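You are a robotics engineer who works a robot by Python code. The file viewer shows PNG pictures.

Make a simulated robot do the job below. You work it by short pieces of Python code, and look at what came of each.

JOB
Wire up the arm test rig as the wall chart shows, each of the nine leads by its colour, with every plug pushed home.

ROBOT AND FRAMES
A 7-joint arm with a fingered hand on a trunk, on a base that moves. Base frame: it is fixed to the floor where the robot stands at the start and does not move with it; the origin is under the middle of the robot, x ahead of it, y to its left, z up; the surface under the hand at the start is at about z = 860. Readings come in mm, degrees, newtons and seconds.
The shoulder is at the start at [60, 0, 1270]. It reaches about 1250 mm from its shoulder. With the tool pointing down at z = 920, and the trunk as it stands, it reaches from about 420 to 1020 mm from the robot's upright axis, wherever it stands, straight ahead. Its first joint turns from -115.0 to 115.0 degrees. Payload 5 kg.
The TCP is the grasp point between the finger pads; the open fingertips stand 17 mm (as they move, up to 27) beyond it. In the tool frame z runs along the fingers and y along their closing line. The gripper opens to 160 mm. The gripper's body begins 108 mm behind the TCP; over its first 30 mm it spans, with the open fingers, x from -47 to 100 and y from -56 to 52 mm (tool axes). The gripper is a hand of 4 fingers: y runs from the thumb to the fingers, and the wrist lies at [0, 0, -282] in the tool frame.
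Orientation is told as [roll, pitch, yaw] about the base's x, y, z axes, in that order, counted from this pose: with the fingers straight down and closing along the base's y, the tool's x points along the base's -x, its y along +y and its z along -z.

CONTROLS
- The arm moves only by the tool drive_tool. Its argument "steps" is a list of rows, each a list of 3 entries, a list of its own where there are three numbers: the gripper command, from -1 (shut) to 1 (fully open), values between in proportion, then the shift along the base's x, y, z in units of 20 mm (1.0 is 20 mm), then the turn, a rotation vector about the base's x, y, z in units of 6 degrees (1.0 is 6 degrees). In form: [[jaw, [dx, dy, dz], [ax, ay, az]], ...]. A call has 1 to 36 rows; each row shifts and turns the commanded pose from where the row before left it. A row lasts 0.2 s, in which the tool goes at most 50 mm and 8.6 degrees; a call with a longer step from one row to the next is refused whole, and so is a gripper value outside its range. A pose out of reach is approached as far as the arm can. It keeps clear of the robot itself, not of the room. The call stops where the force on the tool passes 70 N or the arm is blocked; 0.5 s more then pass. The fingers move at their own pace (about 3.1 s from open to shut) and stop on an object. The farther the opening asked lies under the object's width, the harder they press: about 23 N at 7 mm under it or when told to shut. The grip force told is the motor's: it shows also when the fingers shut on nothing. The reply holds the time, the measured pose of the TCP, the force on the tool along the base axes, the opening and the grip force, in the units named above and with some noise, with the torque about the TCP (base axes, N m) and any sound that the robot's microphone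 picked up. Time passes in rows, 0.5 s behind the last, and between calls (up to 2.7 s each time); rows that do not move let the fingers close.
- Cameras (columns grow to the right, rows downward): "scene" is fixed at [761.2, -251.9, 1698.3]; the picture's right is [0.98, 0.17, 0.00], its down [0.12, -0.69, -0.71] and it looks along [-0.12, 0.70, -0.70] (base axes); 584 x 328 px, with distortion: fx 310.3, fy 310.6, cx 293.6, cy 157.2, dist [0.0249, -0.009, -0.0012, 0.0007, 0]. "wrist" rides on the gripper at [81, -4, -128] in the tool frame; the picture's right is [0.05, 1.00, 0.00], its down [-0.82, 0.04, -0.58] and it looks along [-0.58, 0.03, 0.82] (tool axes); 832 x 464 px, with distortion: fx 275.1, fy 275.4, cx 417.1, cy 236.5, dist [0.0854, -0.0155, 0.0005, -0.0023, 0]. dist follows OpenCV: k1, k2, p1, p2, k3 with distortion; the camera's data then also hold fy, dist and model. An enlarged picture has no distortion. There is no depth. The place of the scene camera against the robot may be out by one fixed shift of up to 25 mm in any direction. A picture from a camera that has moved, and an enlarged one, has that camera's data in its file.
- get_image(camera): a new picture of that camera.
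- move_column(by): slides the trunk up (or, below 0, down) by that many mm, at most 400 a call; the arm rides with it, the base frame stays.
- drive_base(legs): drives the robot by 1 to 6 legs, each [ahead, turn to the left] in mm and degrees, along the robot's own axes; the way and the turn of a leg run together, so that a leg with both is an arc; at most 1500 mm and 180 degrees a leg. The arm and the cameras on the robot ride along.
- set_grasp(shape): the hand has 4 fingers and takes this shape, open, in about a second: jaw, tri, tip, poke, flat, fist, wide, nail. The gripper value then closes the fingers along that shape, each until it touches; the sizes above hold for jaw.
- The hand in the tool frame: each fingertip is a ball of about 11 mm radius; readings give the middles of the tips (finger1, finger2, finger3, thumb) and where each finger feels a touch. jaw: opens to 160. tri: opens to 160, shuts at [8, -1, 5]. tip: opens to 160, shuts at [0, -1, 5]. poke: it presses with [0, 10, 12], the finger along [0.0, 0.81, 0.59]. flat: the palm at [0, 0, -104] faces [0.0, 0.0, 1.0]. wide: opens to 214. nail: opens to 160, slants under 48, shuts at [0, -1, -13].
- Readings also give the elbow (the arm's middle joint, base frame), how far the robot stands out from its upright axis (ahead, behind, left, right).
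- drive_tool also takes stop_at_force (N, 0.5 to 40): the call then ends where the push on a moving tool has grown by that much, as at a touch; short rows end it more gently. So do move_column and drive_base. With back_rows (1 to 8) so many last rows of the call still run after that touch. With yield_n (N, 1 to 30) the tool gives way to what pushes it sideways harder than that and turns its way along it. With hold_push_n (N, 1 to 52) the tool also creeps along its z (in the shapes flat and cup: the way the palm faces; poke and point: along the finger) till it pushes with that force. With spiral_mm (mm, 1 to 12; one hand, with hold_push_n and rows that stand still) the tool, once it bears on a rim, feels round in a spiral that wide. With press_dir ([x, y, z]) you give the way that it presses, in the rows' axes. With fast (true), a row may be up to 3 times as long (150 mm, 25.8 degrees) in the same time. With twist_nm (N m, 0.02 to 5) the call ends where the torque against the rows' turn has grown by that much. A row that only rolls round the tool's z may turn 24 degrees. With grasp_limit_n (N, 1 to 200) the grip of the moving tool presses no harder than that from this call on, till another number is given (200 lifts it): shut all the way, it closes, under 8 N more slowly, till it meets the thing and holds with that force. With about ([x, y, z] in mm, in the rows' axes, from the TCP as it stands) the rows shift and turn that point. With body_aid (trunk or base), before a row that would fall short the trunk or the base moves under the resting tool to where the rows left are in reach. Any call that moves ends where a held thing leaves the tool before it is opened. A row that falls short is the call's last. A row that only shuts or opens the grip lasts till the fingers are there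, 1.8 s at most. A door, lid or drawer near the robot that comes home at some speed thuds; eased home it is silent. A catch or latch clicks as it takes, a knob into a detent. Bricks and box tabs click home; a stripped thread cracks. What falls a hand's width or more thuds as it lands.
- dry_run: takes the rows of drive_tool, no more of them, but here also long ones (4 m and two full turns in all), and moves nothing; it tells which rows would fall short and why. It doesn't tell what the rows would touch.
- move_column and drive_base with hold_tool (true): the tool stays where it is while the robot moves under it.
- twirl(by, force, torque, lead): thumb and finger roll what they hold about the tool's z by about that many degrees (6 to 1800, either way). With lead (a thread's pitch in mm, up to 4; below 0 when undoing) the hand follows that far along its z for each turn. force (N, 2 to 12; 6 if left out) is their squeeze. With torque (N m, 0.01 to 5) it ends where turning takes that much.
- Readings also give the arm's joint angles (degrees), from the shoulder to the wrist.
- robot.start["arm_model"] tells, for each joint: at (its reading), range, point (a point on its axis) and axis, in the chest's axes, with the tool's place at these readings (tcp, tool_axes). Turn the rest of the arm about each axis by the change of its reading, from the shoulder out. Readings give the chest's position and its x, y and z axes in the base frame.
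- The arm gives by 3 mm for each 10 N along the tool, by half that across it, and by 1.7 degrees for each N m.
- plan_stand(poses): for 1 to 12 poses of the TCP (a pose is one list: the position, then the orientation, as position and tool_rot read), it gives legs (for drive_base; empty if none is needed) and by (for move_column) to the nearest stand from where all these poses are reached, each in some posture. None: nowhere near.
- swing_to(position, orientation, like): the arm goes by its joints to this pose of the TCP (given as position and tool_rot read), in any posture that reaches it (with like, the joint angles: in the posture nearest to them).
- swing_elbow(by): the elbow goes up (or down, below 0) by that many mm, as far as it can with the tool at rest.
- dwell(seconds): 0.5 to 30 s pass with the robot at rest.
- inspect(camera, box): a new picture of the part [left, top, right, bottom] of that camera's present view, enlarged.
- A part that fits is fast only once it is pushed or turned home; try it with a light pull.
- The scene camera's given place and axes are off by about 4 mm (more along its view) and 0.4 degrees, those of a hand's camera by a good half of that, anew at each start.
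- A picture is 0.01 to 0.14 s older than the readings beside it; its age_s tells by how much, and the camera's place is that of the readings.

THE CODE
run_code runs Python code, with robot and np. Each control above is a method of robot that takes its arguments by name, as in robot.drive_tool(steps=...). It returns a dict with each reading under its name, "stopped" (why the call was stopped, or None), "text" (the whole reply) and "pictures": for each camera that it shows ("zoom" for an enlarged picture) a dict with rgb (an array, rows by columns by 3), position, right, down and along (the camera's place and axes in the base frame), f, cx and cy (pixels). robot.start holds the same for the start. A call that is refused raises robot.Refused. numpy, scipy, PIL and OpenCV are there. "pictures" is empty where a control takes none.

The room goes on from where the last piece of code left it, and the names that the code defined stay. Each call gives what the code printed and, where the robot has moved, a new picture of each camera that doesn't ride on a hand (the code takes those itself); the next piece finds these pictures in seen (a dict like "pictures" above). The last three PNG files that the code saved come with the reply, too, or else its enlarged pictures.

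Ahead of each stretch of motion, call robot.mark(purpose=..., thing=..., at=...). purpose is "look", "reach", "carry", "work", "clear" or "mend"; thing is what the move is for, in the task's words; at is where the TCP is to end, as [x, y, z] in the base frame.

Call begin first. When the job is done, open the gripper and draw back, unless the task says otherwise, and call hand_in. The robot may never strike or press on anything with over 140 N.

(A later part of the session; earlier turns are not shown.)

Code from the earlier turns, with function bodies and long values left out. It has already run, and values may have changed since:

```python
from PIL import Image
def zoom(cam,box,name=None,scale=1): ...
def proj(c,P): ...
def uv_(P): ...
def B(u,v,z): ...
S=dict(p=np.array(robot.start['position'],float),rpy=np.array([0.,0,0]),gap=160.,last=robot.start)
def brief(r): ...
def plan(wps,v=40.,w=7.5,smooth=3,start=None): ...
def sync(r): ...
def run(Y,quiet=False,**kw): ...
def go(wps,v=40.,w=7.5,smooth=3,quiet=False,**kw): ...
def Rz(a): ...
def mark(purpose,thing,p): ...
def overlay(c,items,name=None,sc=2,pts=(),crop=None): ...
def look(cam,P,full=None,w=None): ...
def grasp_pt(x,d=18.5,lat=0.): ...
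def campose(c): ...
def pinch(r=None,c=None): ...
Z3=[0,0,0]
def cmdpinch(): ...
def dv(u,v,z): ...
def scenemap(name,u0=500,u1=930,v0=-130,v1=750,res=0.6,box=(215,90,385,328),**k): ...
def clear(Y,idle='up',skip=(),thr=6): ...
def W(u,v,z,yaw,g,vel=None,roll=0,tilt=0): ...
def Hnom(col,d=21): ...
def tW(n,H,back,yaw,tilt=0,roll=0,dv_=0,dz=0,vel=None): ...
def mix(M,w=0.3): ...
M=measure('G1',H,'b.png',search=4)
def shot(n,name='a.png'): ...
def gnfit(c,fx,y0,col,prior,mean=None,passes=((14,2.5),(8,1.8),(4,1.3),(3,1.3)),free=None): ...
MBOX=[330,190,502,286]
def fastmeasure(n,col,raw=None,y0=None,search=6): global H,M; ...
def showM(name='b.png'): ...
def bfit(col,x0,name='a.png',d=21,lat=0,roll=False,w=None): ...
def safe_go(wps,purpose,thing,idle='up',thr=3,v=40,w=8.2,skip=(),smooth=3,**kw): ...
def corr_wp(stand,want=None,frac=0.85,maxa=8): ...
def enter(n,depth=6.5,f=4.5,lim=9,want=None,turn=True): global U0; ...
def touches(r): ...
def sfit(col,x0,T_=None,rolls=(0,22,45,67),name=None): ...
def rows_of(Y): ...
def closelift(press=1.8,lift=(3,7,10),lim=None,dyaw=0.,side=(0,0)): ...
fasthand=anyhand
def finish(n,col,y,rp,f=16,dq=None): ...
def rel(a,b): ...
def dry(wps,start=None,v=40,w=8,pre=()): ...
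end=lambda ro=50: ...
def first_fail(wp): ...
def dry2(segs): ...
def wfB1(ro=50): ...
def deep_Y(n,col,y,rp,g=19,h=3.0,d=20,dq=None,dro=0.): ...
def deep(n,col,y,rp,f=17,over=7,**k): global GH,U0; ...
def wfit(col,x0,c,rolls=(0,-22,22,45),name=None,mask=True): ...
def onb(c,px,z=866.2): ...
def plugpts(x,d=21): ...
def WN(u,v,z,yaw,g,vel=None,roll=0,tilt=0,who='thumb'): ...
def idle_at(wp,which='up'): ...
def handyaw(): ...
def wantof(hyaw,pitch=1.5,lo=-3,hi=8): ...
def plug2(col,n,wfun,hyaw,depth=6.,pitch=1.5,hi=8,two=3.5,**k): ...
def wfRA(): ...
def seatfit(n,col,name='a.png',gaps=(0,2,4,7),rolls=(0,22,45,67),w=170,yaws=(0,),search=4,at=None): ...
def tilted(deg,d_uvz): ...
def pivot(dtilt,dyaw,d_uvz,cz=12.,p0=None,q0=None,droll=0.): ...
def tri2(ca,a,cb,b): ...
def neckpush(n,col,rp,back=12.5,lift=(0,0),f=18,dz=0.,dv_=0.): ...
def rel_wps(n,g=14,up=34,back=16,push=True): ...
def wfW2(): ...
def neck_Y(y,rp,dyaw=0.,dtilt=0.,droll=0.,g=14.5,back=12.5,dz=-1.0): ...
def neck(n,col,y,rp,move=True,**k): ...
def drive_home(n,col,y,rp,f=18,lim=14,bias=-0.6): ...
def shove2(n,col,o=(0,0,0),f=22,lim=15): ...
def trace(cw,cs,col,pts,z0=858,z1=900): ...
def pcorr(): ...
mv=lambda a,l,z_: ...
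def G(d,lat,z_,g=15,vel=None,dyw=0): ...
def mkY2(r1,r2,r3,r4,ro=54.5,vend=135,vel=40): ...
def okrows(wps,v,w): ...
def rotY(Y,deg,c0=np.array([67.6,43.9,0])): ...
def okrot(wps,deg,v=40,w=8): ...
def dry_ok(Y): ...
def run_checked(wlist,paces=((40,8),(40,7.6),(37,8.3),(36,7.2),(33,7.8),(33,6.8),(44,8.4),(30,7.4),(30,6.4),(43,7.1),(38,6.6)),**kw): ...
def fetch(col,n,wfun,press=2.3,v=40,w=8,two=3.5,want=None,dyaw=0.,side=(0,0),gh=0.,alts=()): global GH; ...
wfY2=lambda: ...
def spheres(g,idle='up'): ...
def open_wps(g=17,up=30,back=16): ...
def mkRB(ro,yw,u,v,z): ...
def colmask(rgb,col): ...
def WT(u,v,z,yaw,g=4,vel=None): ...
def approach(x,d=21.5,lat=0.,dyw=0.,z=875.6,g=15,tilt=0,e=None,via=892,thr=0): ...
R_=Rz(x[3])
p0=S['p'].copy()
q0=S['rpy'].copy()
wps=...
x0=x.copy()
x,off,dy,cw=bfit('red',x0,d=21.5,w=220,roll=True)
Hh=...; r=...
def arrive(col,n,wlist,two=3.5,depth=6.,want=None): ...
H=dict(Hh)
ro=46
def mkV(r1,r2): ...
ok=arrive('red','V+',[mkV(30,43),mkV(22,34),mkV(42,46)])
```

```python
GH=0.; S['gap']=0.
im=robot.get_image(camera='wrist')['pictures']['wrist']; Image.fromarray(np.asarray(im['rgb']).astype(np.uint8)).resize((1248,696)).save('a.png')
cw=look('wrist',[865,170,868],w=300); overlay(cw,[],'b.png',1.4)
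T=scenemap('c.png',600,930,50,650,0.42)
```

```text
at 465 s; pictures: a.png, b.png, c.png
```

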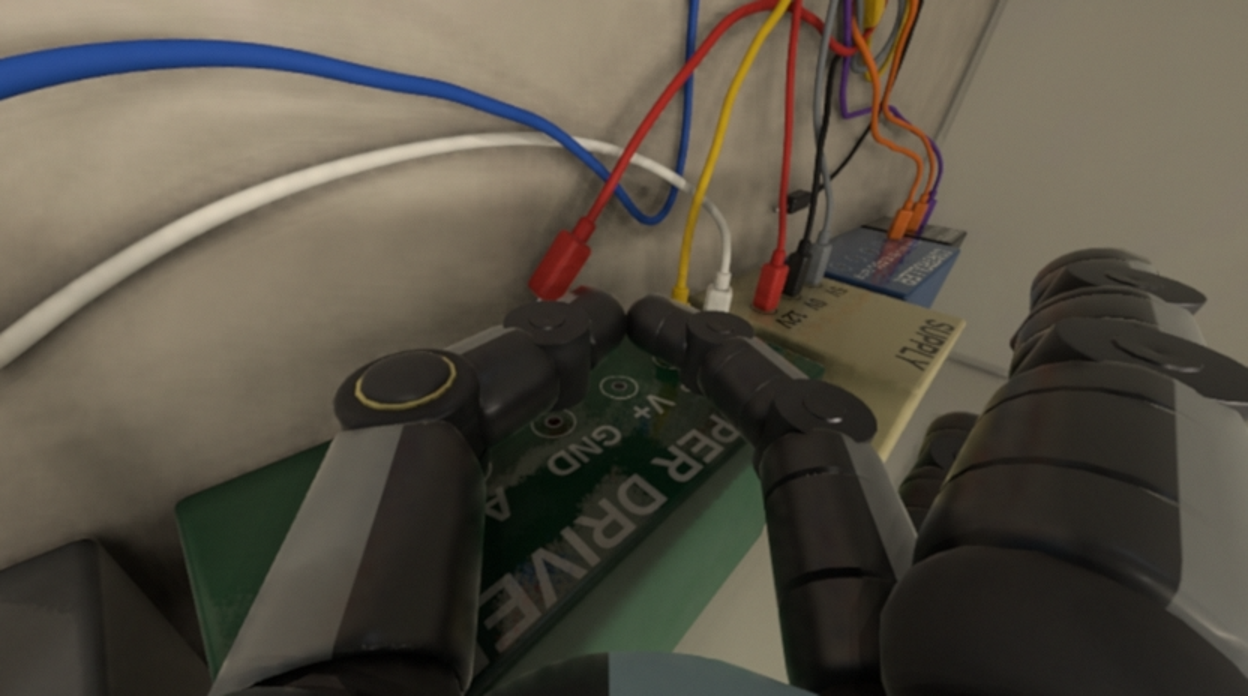

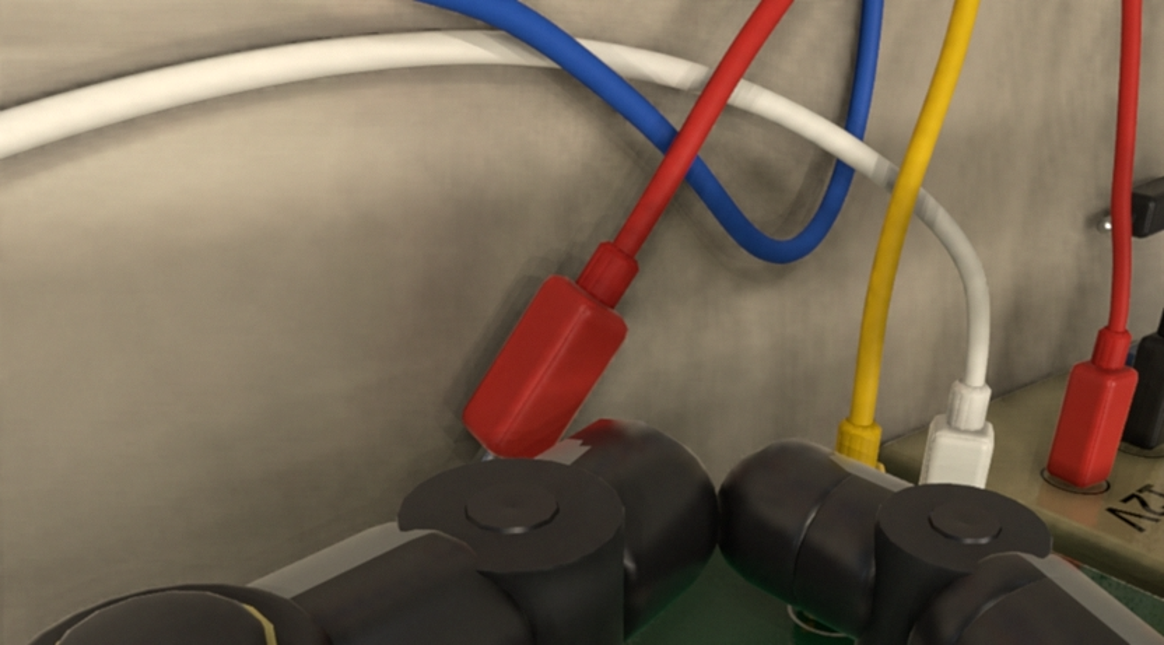

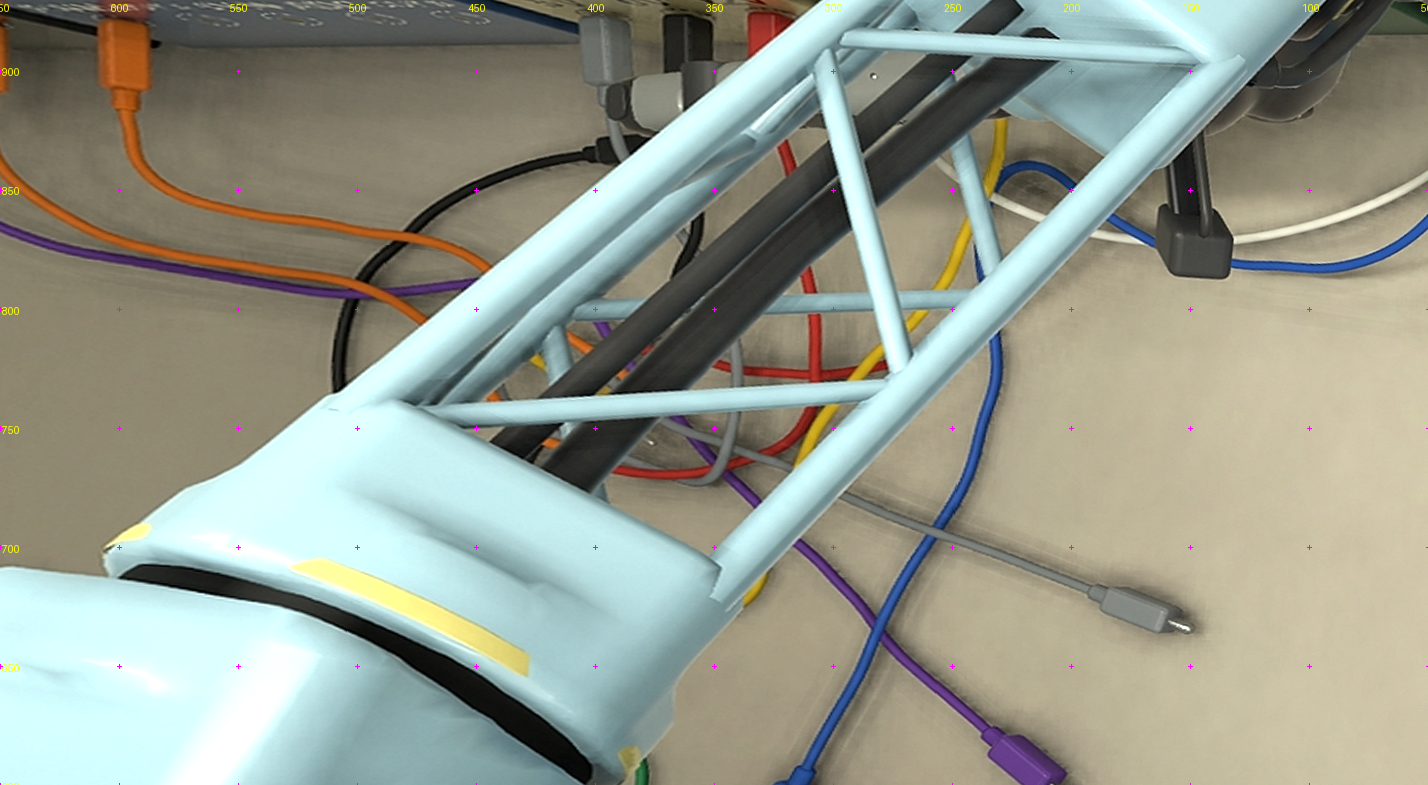

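```python
cwA=cw; cwA['mask']=[]
for px in ((500,440),(590,305),(625,250),(680,160),(720,90),(775,5)):
    print(px,[onb(cwA,np.array(px)/1.4,z_).round(1).tolist() for z_ in (866,875,885)])
a_=onb(cwA,np.array((505,445))/1.4,866.5); b_=onb(cwA,np.array((592,303))/1.4,870); yw=np.degrees(np.arctan2(*(a_-b_)[[1,0]]))
pt,Rt=campose(cwA['raw']); ft=S['last']['fingertips']
for P,rr in ((ft[3],13.5),):
    for dy_,dz_ in ((0,1),(7,-11),(15,-22)):
        q,Z=proj(cwA,pt+Rt@np.array([0,P[1]+np.sign(P[1])*dy_,P[2]+dz_])); cwA['mask'].append((q,rr*cwA['f']/Z))
for pit in (0,-8,-15):
    def fx(y):
        a=np.radians((y[3]+45)%90-45); return np.array([y[0],y[1],860.2+max(6*(np.cos(a)+abs(np.sin(a))),2-16*np.sin(np.radians(pit))*1.0),y[2],-pit,y[3]])
    res=[gnfit(cwA,fx,[a_[0],a_[1],yw,ro],'red',(6,6,15,20)) for ro in (0,22,45,67)]; y_,g_=max(res,key=lambda t:t[1]); print(pit,fx(y_).round(1),round(g_,2))
```

```text
(500, 440) [[882.7, 157.6, 866.0], [877.9, 151.1, 875.0], [872.6, 143.8, 885.0]]
(590, 305) [[864.2, 175.2, 866.0], [860.7, 167.4, 875.0], [856.8, 158.8, 885.0]]
(625, 250) [[856.5, 182.1, 866.0], [853.6, 173.8, 875.0], [850.3, 164.6, 885.0]]
(680, 160) [[843.8, 193.0, 866.0], [841.7, 183.9, 875.0], [839.4, 173.9, 885.0]]
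(720, 90) [[833.8, 200.8, 866.0], [832.4, 191.3, 875.0], [830.9, 180.6, 885.0]]
(775, 5) [[821.7, 211.9, 866.0], [821.2, 201.6, 875.0], [820.6, 190.1, 885.0]]
0 [883.  156.1 867.4 -41.5   0.   76.3] 0.51
-8 [884.  158.  867.5 -35.9   8.   14.7] 0.18
-15 [883.7 158.  867.4 -36.1  15.   77.5] 0.18
at 465 s; pictures: none, as the robot has not moved
```

```python
best_=None
for pit in (0,-6,-12,-18,-24):
    def fx(y):
        a=np.radians((y[3]+45)%90-45); return np.array([y[0],y[1],860.2+max(6*(np.cos(a)+abs(np.sin(a))),2-15*np.sin(np.radians(pit))),y[2],pit,y[3]])
    res=[gnfit(cwA,fx,[883,156,-41.5-pit*0.8,ro],'red',(6,6,15,20)) for ro in (0,22,45,67)]; y_,g_=max(res,key=lambda t:t[1]); print(pit,fx(y_).round(1),round(g_,2))
    if best_ is None or g_>best_[0]: best_=(g_,fx(y_))
overlay(cwA,[(best_[1],'red')],'a.png',1.4)
im=robot.get_image(camera='scene')['pictures']['scene']; cs=look('scene',[865,170,868],w=60); overlay(cs,[(best_[1],'red')],'b.png',2)
```

```text
0 [882.7 155.7 867.8 -42.2   0.   71.3] 0.53
-6 [882.8 155.3 868.1 -36.9  -6.   66.9] 0.52
-12 [882.5 155.  867.9 -32.4 -12.   20.8] 0.5
-18 [882.1 155.6 868.2 -25.7 -18.   63.6] 0.46
-24 [881.8 156.4 868.3 -17.2 -24.   64.7] 0.47
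at 465 s; pictures: a.png, b.png
```

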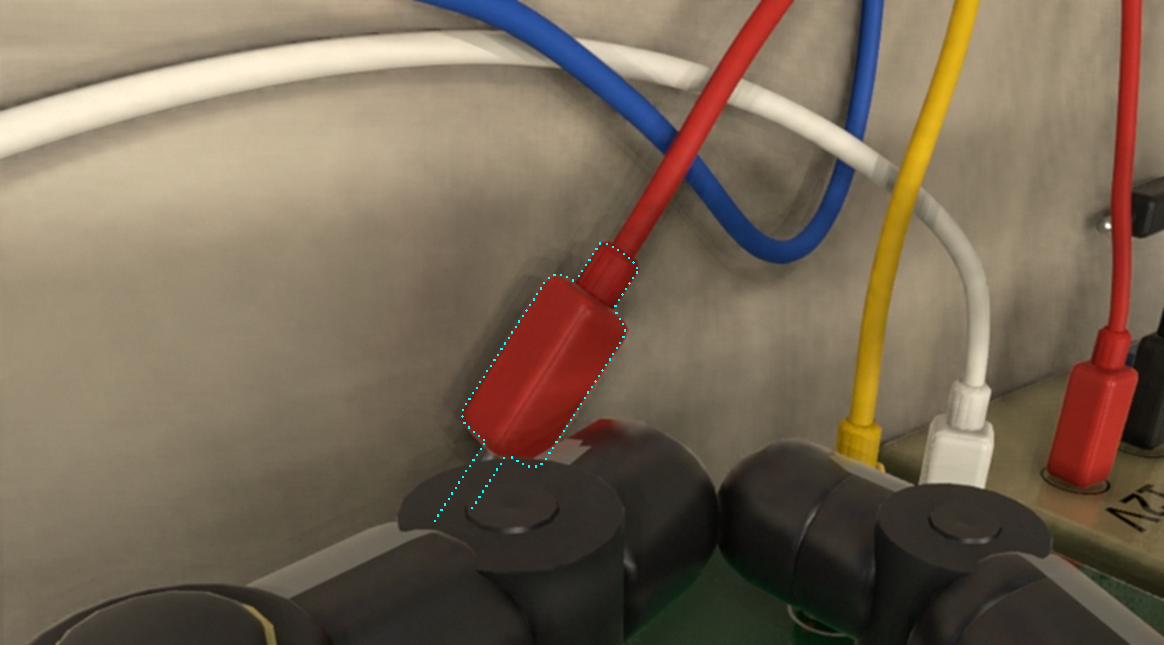

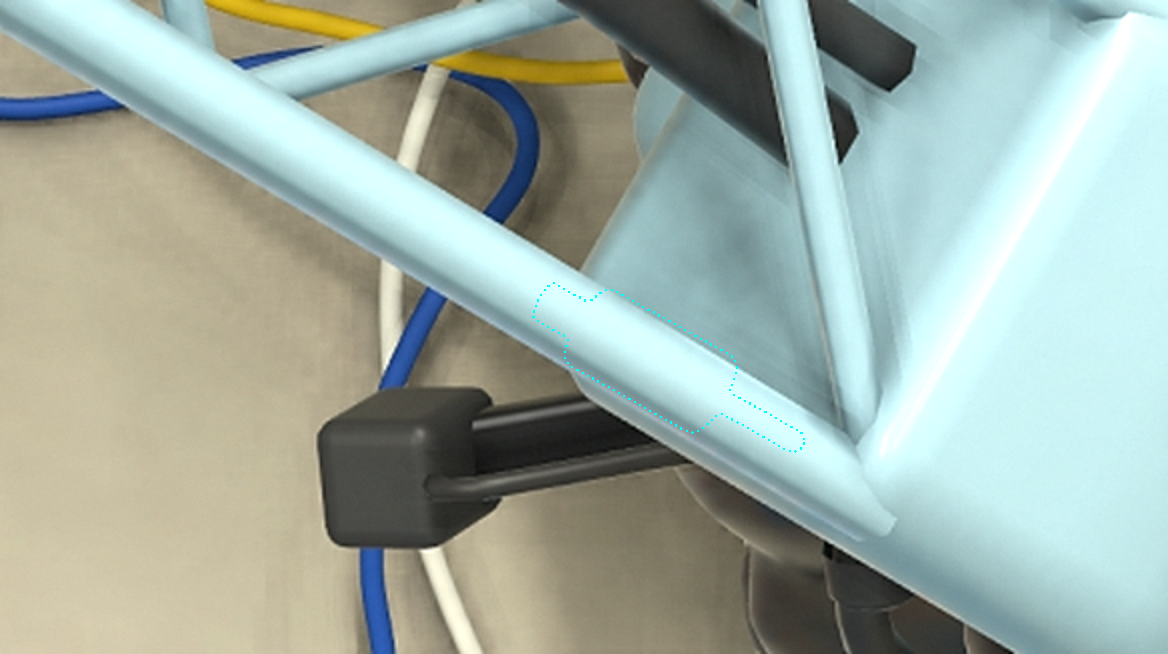

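```python
sync(S['last'])
wps=[W(868,162,922,3,6,14,roll=43),W(848,172,925,-2,12,14,roll=28),W(842,178,912,-8,12,10,roll=15)]
Y=plan(wps,v=25,w=4.5); print(len(Y)); bad=clear(Y[1:],'both',thr=8)
if all(b[0]>1 for b in bad.values()):
    mark('mend','red plug, dropped in front of DRIVER V+',wps[-1][0]); r=run_checked([wps],paces=((25,4.5),(25,4),(25,5.5),(25,3.4),(25,6.5)))
    cw=look('wrist',[860,172,868],w=260); overlay(cw,[],'a.png',1.4); cs=look('scene',[855,175,868],w=50); overlay(cs,[],'b.png',2)
```

```text
12
clear: {'driver': (3.9, 'thenar', 0)} of 11
pace 25 4.5 11
stopped: None | uvz [842.4 177.5 917.3] | time=467.8 position=[765.7, 393.5, 917.3] tool_rot=[15.0, 0.1, 7.3] contact_force=[0.1, -0.2, -1.5] wrist_torque=[0.04, 0.0, 0.02] finger_gap=10.8 grip_force=0.0 fingertips=[[29.5, 125.2, -15.1], [0.4, 16.3, 5.4], [-30.2, 124.9, -15.1], [0.1, -17.6, 3.9]] joint angles=[5.9, 34.9, -20.7, 93.9, 32.9, 55.0, -99.6]
   > joints allow a turn about the tool's z of: [290.0, -80.0]
   err [0.4 0.9 0.6] rows 11
at 468 s; pictures: scene, a.png, b.png
```

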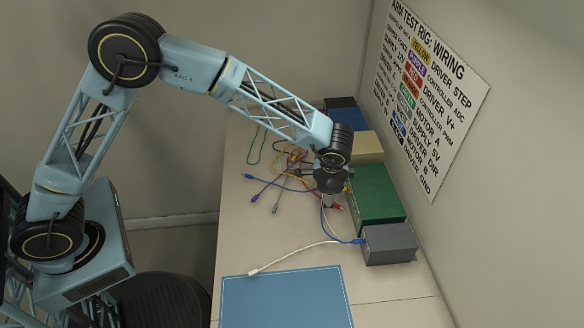

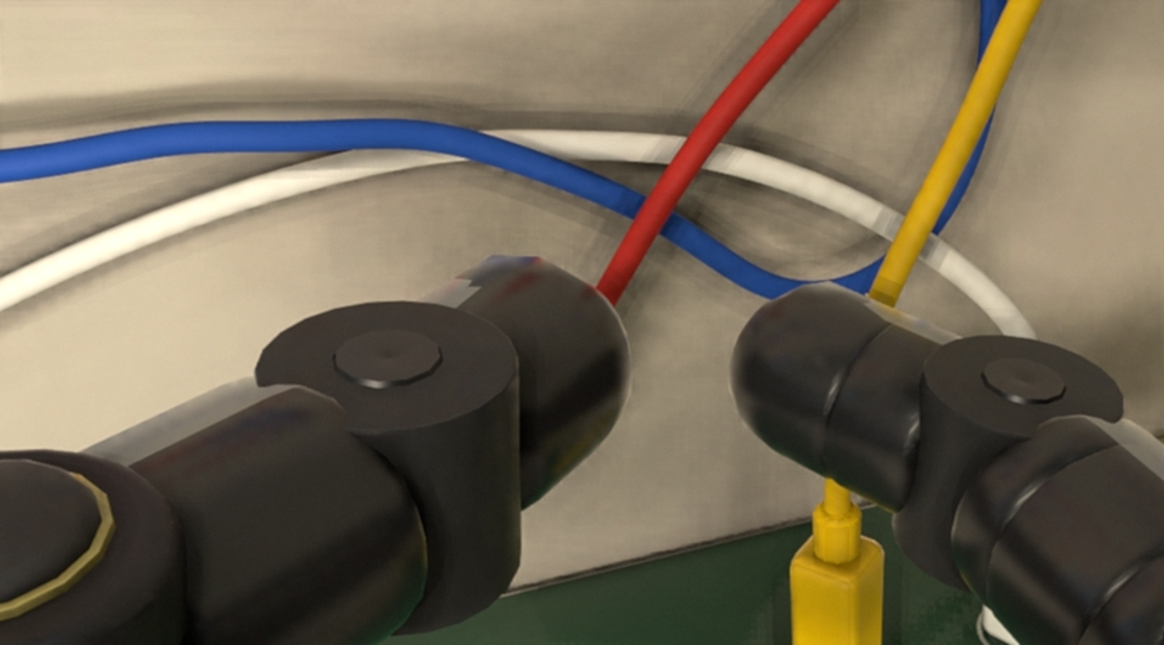

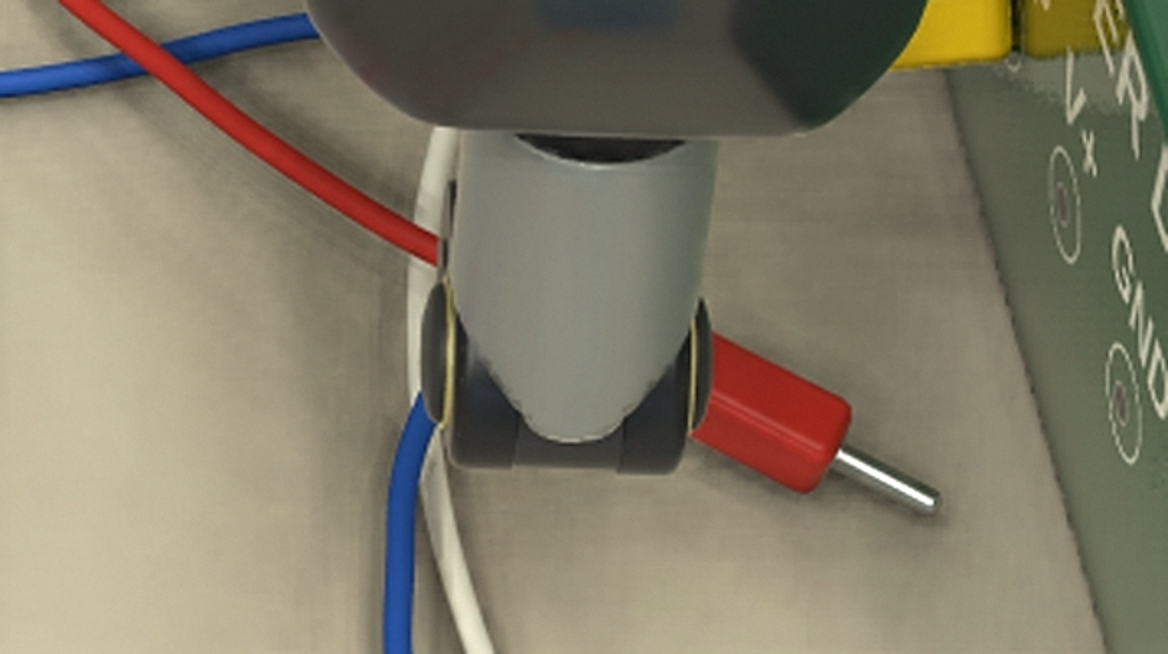

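```python
pts=np.array([(608,295),(630,250),(655,208),(690,160),(730,105),(775,50),(815,8)])/1.4
print('wrist/wrist'); [print(P.round(1),round(s_,1)) for P,s_ in trace(cw,cwA,'red',pts,z1=905)]
cs2=dict(cs); cs2['position']=np.array(cs['position'])+B(0.5,3,0)
print('wrist/scene'); [print(P.round(1),round(s_,1)) for P,s_ in trace(cw,cs2,'red',pts,z1=905)]
print('blue'); [print(P.round(1),round(s_,1)) for P,s_ in trace(cw,cwA,'blue',np.array([(480,145),(560,176),(620,200),(700,245),(760,282)])/1.4,z1=905)]
print('white',tri2(cwA,np.array((735,92))/1.4,cw,np.array((715,156))/1.4))
print('front',tri2(cs2,np.array((838,452))/2,cwA,np.array((497,448))/1.4))
print('yellow',[ (P.round(1),round(s_,1)) for P,s_ in trace(cw,cwA,'yellow',np.array([(885,290),(925,205),(975,105)])/1.4,z1=915)])
```

```text
wrist/wrist
[856.2 177.2 867.8] 9.5
[845.4 180.1 875.3] 9.1
[839.3 184.3 875.9] 8.7
[833.6 190.2 874.8] 8.8
[826.9 196.7 874.2] 8.5
[820.7 203.8 873.1] 9.7
[818.6 212.6 865. ] 9.9
wrist/scene
[835.4 171.5 905. ] -22.9
[832.1 175.5 901.1] -10.2
[831.8 181.1 891.6] -1.8
[831.6 189.1 879.3] 5.9
[824.8 195.2 879.5] 6.2
[818.3 201.7 879.8] 6.2
[814.6 208.3 877. ] 6.0
blue
[826.7 161.6 873.4] 10.0
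[832.6 171.6 874.5] 9.4
[837.7 179.6 874.8] 8.6
[846.6 190.5 875.6] 7.7
[854.  199.1 877. ] 7.6
white (array([833. , 193.5, 876.3]), np.float64(0.5))
front (array([887.1, 161.3, 860.1]), np.float64(0.3))
yellow [(array([848.1, 211.3, 896. ]), np.float64(8.1)), (array([837.4, 217.4, 894.3]), np.float64(8.0)), (array([825.6, 225. , 891.9]), np.float64(8.0))]
at 468 s; pictures: none, as the robot has not moved
```

```python
e_=pinch(c=cw)-cmdpinch(); print(e_.round(1))
tg=np.array([818.5,202.3,880.8])-e_
wps=[W(tg[0]+2,tg[1]-6,903,-18,11,10,roll=18),W(tg[0],tg[1]-2,890,-20,11,6,roll=18),W(tg[0],tg[1],tg[2],-20,11,4,roll=18)]
r=safe_go(wps,'mend','red lead, by its cord',thr=1,v=15,w=4,idle='both'); print(pinch().round(1),touches(r))
cw=look('wrist',[825,197,878],w=220); overlay(cw,[],'a.png',1.4,pts=[pinch(c=cw)]); cs=look('scene',[835,195,875],w=50); overlay(cs,[],'b.png',2)
```

```text
[ 2.9 -0.9  2.1]
clear: {'bench': (-1.5, 'nail', 10), 'plug 12V': (4.2, 'idle', 10)} of 11
stopped: None | uvz [815.7 202.1 885.8] | time=470.3 position=[733.5, 410.2, 885.8] tool_rot=[17.9, 0.1, -4.6] contact_force=[-0.3, -1.3, 3.0] wrist_torque=[-0.06, -0.01, 0.0] finger_gap=11.2 grip_force=0.0 fingertips=[[29.5, 125.2, -15.1], [0.4, 16.3, 5.4], [-30.2, 124.9, -15.1], [0.1, -17.6, 3.9]] joint angles=[3.3, 33.3, -20.9, 102.5, 40.3, 45.6, -94.0]
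   > touch: [-, -, -, [-1.1, -19.1, 18.6]]
   > joints allow a turn about the tool's z of: [280.0, -90.0]
   err [0.5 0.5 2.4] rows 11
[816.2 203.5 881.1] [None, None, None, [-1.1, -19.1, 18.6]]
at 470 s; pictures: scene, a.png, b.png
```

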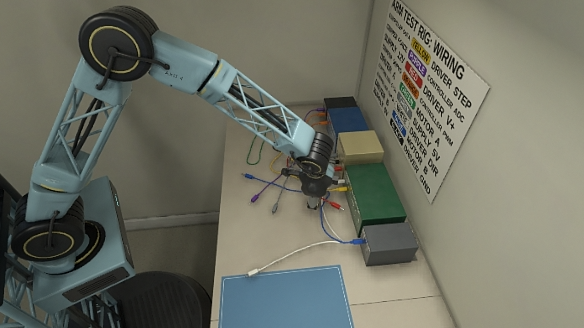

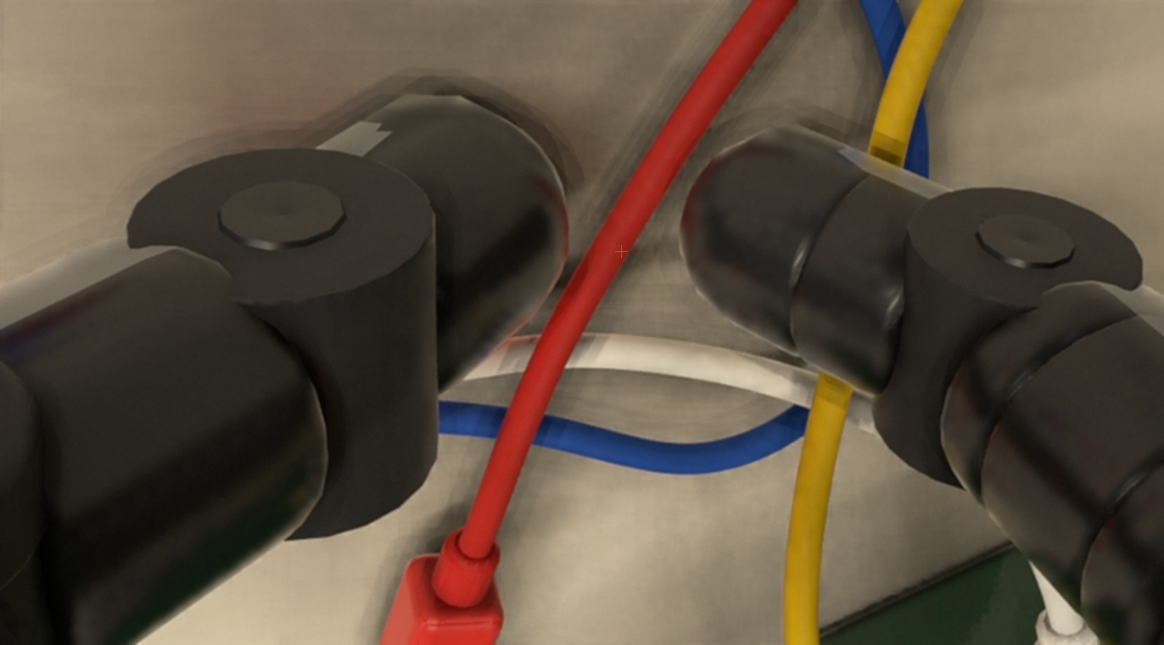

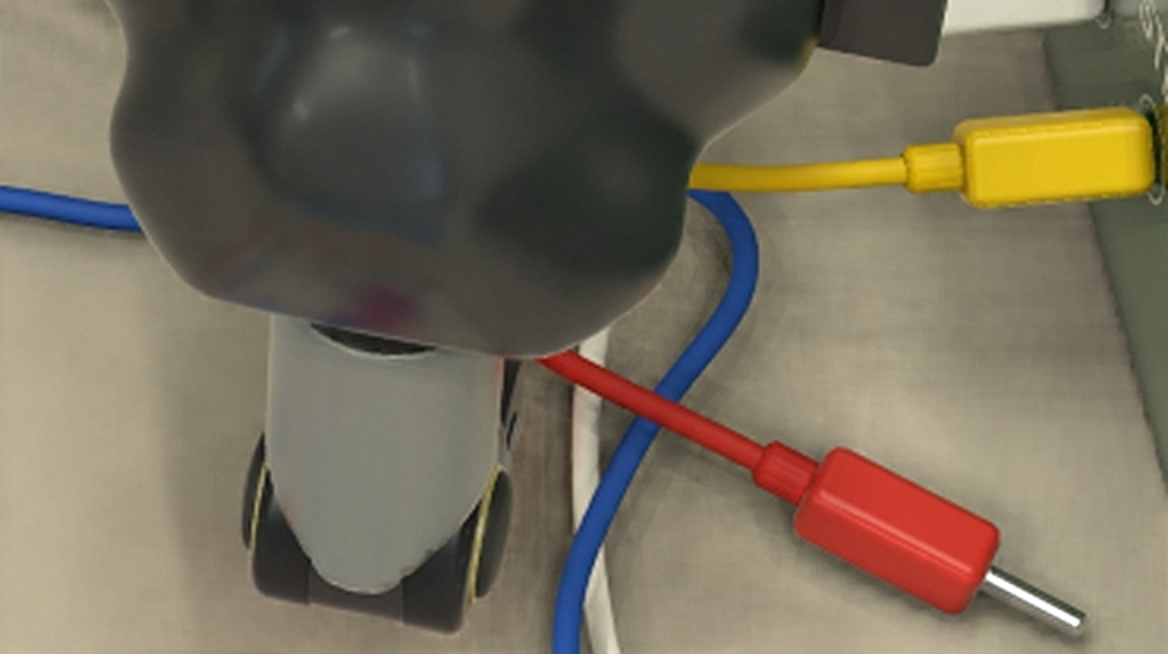

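```python
sync(S['last']); mark('mend','red plug, to free bench for a new grip',B(748,202,888))
r=robot.drive_tool(steps=[[-1,Z3,Z3]]*2+[[-1,dv(0,0,4),Z3],[-1,dv(0,0,8),Z3]],grasp_limit_n=12); S['last']=r; S['gap']=0.; sync(r); brief(r)
held=r['fingertips'][1][1]-r['fingertips'][3][1]
cw=look('wrist',pinch(),w=220); overlay(cw,[],'a.png',1.2); print('tip spacing',held)
```

```text
stopped: None | uvz [816.3 202.  895.2] | time=472.0 position=[734.1, 410.2, 895.2] tool_rot=[17.9, 0.1, -4.6] contact_force=[0.2, -0.1, -0.1] wrist_torque=[0.02, 0.03, -0.01] finger_gap=0.0 grip_force=11.8 fingertips=[[30.4, 112.7, -5.0], [0.1, 9.5, 8.8], [-30.0, 112.5, -5.1], [-0.7, -10.6, 5.5]] joint angles=[3.0, 32.4, -21.2, 102.4, 39.5, 46.4, -93.1]
   > joints allow a turn about the tool's z of: [280.0, -90.0]
tip spacing 20.1
at 472 s; pictures: scene, a.png
```

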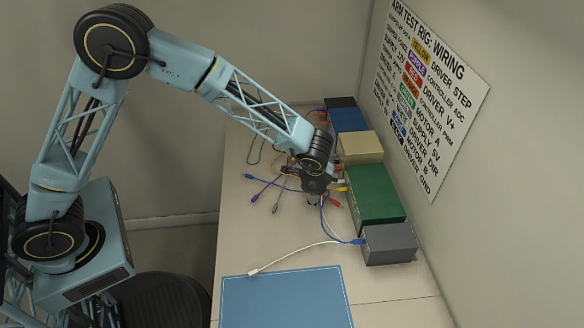

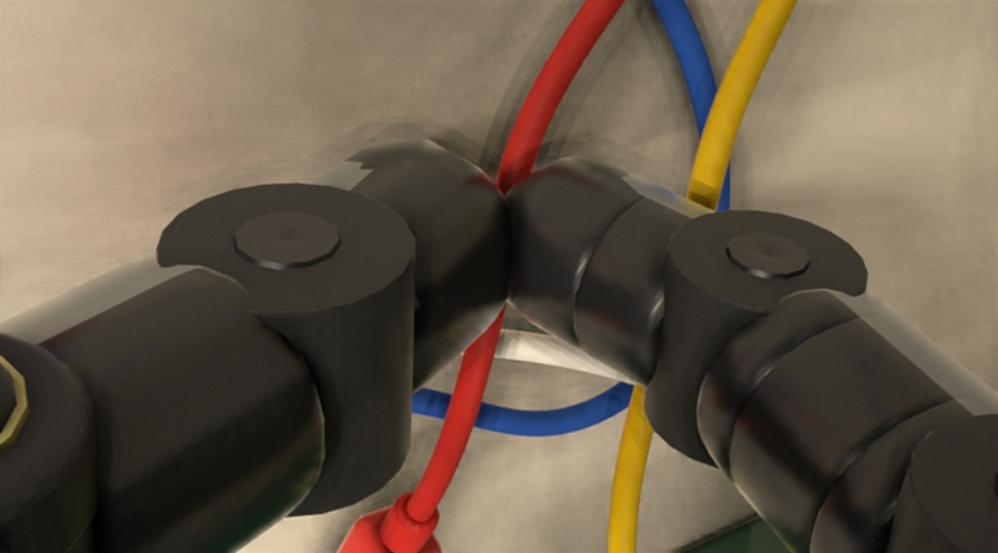

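```python
wps=[W(815,200,950,-22,0,22,roll=18),W(770,165,955,-55,0,24,roll=16),W(748,165,935,-72,0,18,roll=16),W(747,200,890,-75,0,12,roll=16)]
r=safe_go(wps,'mend','red plug, to free bench for a new grip',thr=3,v=25,w=7,idle='down'); print(pinch().round(1))
cw=look('wrist',[748,150,868],w=330); overlay(cw,[],'a.png',1.3); T=scenemap('b.png',600,930,0,550,0.42)
```

```text
clear: {} of 17
stopped: None | uvz [745.6 199.3 894.4] | time=475.8 position=[666.6, 389.0, 894.4] tool_rot=[16.2, 0.2, -59.6] contact_force=[0.7, 0.4, -0.3] wrist_torque=[-0.03, -0.01, 0.01] finger_gap=0.0 grip_force=12.3 fingertips=[[29.6, 94.5, 5.1], [-0.2, 9.0, 7.9], [-29.6, 94.6, 3.8], [-0.1, -9.7, 5.2]] joint angles=[-20.0, 26.1, -38.3, 118.3, 36.7, 28.8, -33.8]
   > joints allow a turn about the tool's z of: [30.0, -180.0]
   err [ 0.  -0.3 -0.3] rows 17
[746.9 199.7 889.7]
at 476 s; pictures: scene, a.png, b.png
```

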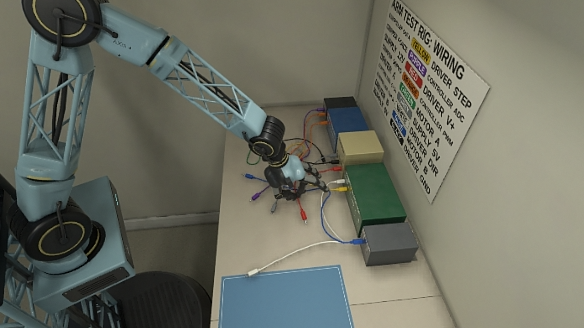

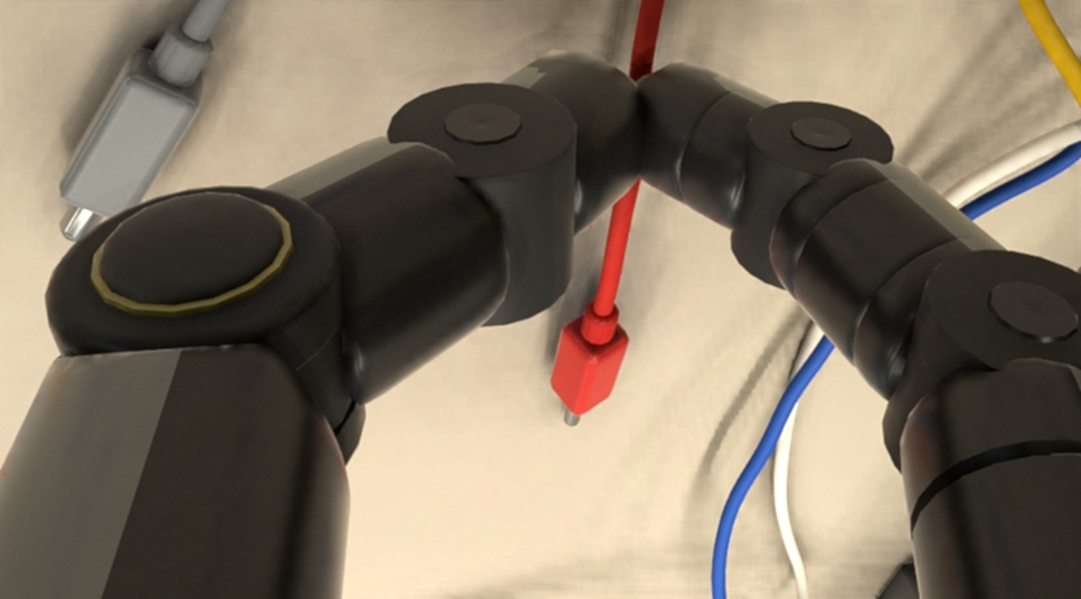

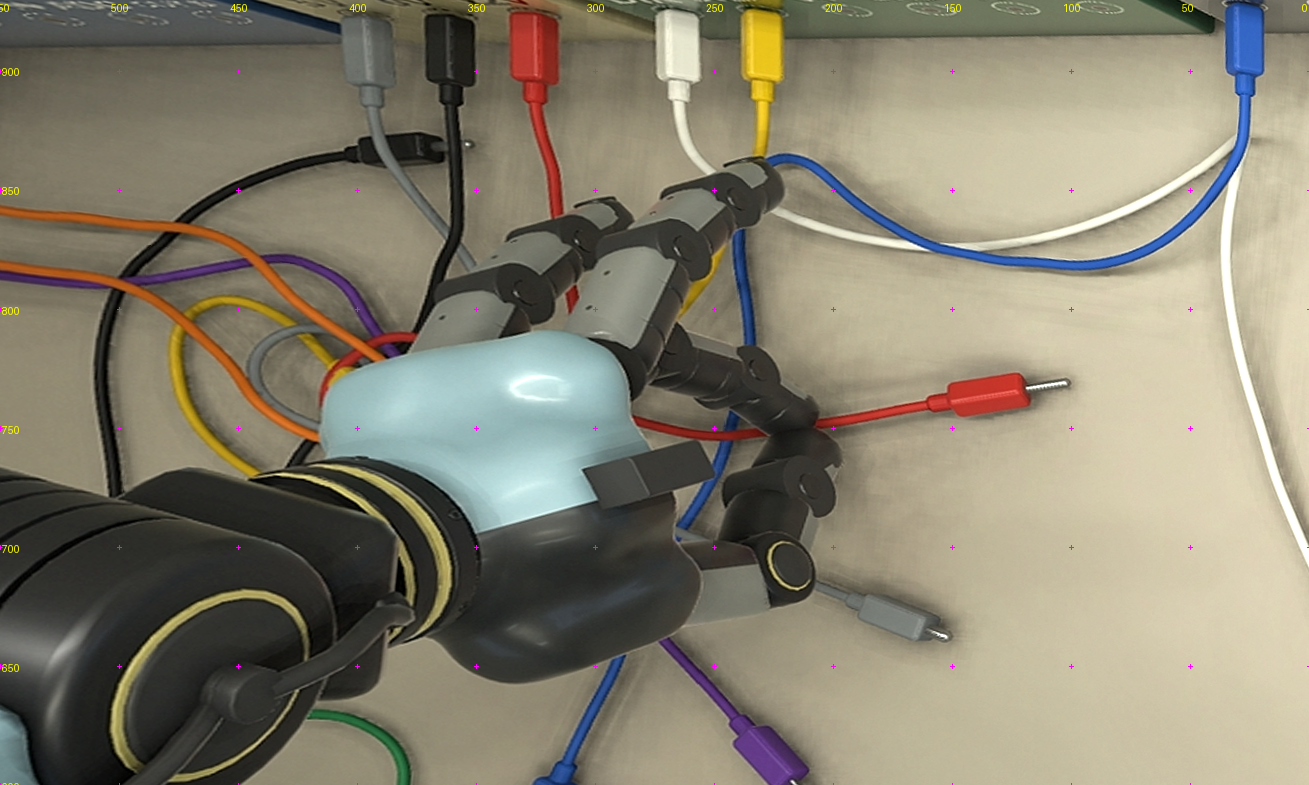

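```python
wps=[W(738,200,883.5,-84,0,7,roll=15),W(738,200,883.5,-84,13,roll=15),W(738,192,900,-85,15,10,roll=12),W(741,142,897,-88,15,16,roll=0,tilt=2)]
r=safe_go(wps,'mend','red plug, new grip',thr=2,v=25,w=6,idle='both',smooth=2); print(pinch().round(1))
T=scenemap('b.png',600,930,0,550,0.42)
cw=look('wrist',[742,135,868],w=260); XRB=wfit('red',[743,119,-88],cw); overlay(cw,[(XRB,'red')],'a.png',1.3)
```

```text
clear: {'bench': (4.9, 'nail', 2)} of 9
stopped: None | uvz [740.  142.1 903.3] | time=478.1 position=[676.3, 332.3, 903.3] tool_rot=[0.0, -2.2, -72.7] contact_force=[-0.4, -0.3, 0.4] wrist_torque=[0.01, 0.01, 0.0] finger_gap=14.9 grip_force=0.0 fingertips=[[30.2, 125.2, -14.8], [-0.3, 18.1, 7.0], [-29.4, 124.5, -16.1], [0.0, -19.5, 4.2]] joint angles=[-21.2, 34.0, -48.2, 108.3, 29.3, 51.4, -17.9]
   > joints allow a turn about the tool's z of: [40.0, -180.0]
   err [-0.9 -0.4  1.4] rows 9
[740.  141.9 898.4]
wrist fit red [745.1 143.4 866.9 -67.8   0.   -6.7] [(0.2, -7), (0.16, -6), (0.18, 6), (0.17, -43)]
at 478 s; pictures: scene, b.png, a.png
```

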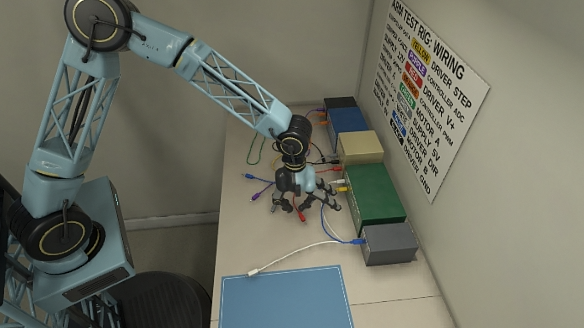

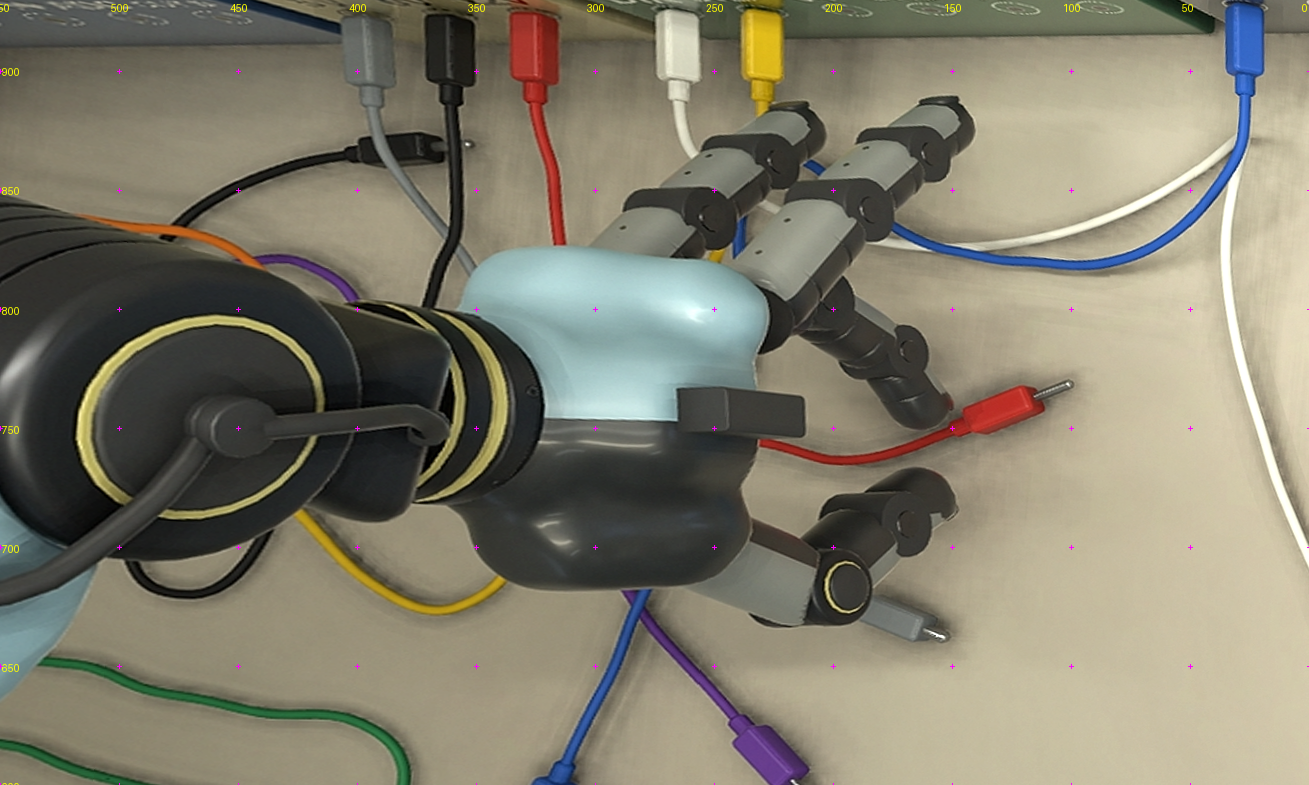

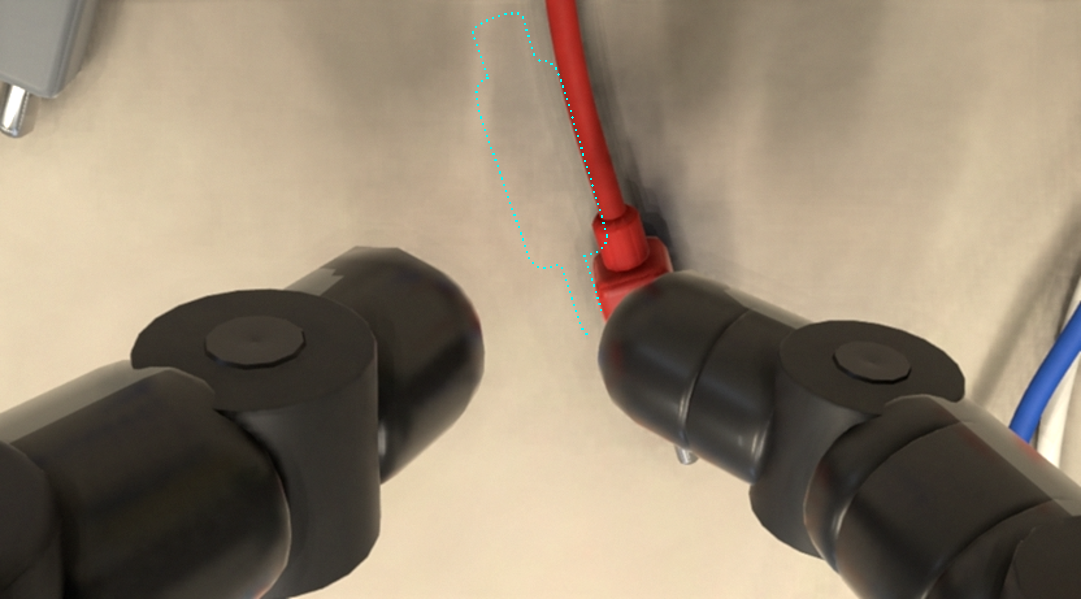

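```python
XS=sfit('red',[762,114,-67],rolls=(0,22,45)); XRB=wfit('red',[XS[0]+1,XS[1]+2,XS[3]],cw,rolls=(0,))
e_=pinch(c=cw)-cmdpinch(); print(e_.round(1))
if np.hypot(*(XRB[:2]-XS[:2]))>6: XRB=XS+np.array([1,2,0,0,0,0])
f_=grasp_pt(XRB,3,19.5); pc_=f_-20*np.array([np.cos(np.radians(5)),np.sin(np.radians(5))])-e_[:2]
wps=[W(pc_[0],pc_[1],890,-85,19,9),W(pc_[0],pc_[1],876-e_[2],-85,19,4.5),W(pc_[0]-15,pc_[1]-1,875.4-e_[2],-90,18,4.5),W(pc_[0]-12,pc_[1]+13,875.4-e_[2],-92,16,4.5)]
r=safe_go(wps,'mend','red plug, new grip',thr=2,v=15,w=4,smooth=1); print(pinch().round(1),touches(r))
pc_=pinch(); x,off,dy,cw=bfit('red',np.array([pc_[0],pc_[1]-21,866.2,-90,0,0]),d=21.5,w=220,roll=True)
```

```text
scene fit red [762.8 115.4 866.6 -69.    0.    3.9] [(0.55, 4), (0.54, 30), (0.52, 37)]
wrist fit red [765.4 117.4 866.5 -66.    0.   -2.6] [(0.53, -3)]
[-0.2  0.1  1.6]
clear: {'bench': (-0.7, 'nail', 13)} of 14
stopped: None | uvz [750.5 138.8 878. ] | time=481.3 position=[687.3, 331.9, 878.0] tool_rot=[0.1, -0.2, -76.6] contact_force=[-0.2, 0.3, 2.6] wrist_torque=[-0.03, -0.01, 0.02] finger_gap=15.2 grip_force=0.1 fingertips=[[30.2, 125.2, -14.8], [-0.3, 18.1, 7.0], [-29.4, 124.5, -16.1], [0.0, -19.5, 4.2]] joint angles=[-18.2, 36.3, -46.4, 107.8, 33.6, 50.5, -17.8]
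   > touch: [-, [2.0, 16.8, 18.6], -, [2.5, -22.3, 18.5]]
   > joints allow a turn about the tool's z of: [60.0, -190.0]
   err [ 0.3 -0.4 -0.7] rows 14
[750.5 138.8 873.1] [None, [2.0, 16.8, 18.6], None, [2.5, -22.3, 18.5]]
bench fit red [ 7.582e+02  1.172e+02  8.648e+02 -6.970e+01 -5.000e-01 -1.400e+00] good 0.50 off [ 0.6 -2.3] = ahead/left [ 2.4 -0.2] dyaw 22.3 pinch [750.1 139.7 874.1]
at 481 s; pictures: scene, a.png
```

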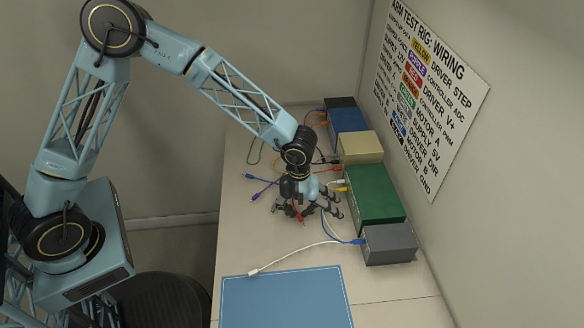

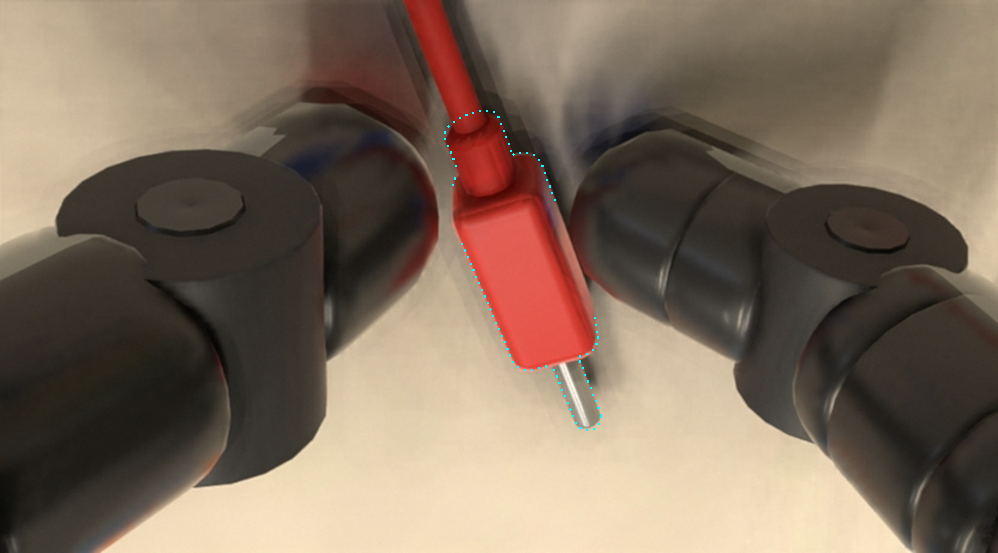

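```python
sync(S['last']); pc_=cmdpinch(); e_=pinch(c=cw)-pc_; g1=grasp_pt(x,13)-e_[:2]; z_=pc_[2]+0.9
wps=[W(g1[0],g1[1],z_,-84,15,4),W(g1[0]-28,g1[1]-2,z_,-72,15,5),W(g1[0]-29.5,g1[1]+7,z_,-70,15,4)]
r=safe_go(wps,'mend','red plug, new grip',thr=2,v=15,w=4,smooth=1); print(pinch().round(1),touches(r))
x0=x.copy(); x0[:2]+=[-27,-2]; x,off,dy,cw=bfit('red',x0,d=21.5,w=220,roll=True); print(idle_at((S['p'],S['rpy'])))
```

```text
clear: {'bench': (-1.1, 'nail', 0)} of 11
stopped: None | uvz [723.1 136.4 879.9] | time=484.0 position=[661.5, 322.4, 879.9] tool_rot=[-0.1, 0.5, -54.9] contact_force=[-0.6, 0.4, 0.2] wrist_torque=[0.02, 0.01, 0.01] finger_gap=15.9 grip_force=0.0 fingertips=[[30.2, 125.2, -14.8], [-0.7, 18.6, 7.3], [-29.4, 124.5, -16.1], [-0.5, -20.8, 4.3]] joint angles=[-15.3, 31.6, -41.0, 111.8, 28.6, 47.2, -36.3]
   > joints allow a turn about the tool's z of: [70.0, -160.0]
   err [-1.7  0.5  1. ] rows 11
[723.1 136.5 875. ] [None, None, None, None]
bench fit red [ 7.284e+02  1.171e+02  8.660e+02 -8.240e+01  2.000e-01  1.120e+01] good 0.39 off [2.2 3. ] = ahead/left [-2.7  2.6] dyaw -12.2 pinch [723.4 135.4 875.3]
[array([851., 150., 893.]), array([831., 206., 893.])]
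at 484 s; pictures: scene, a.png
```

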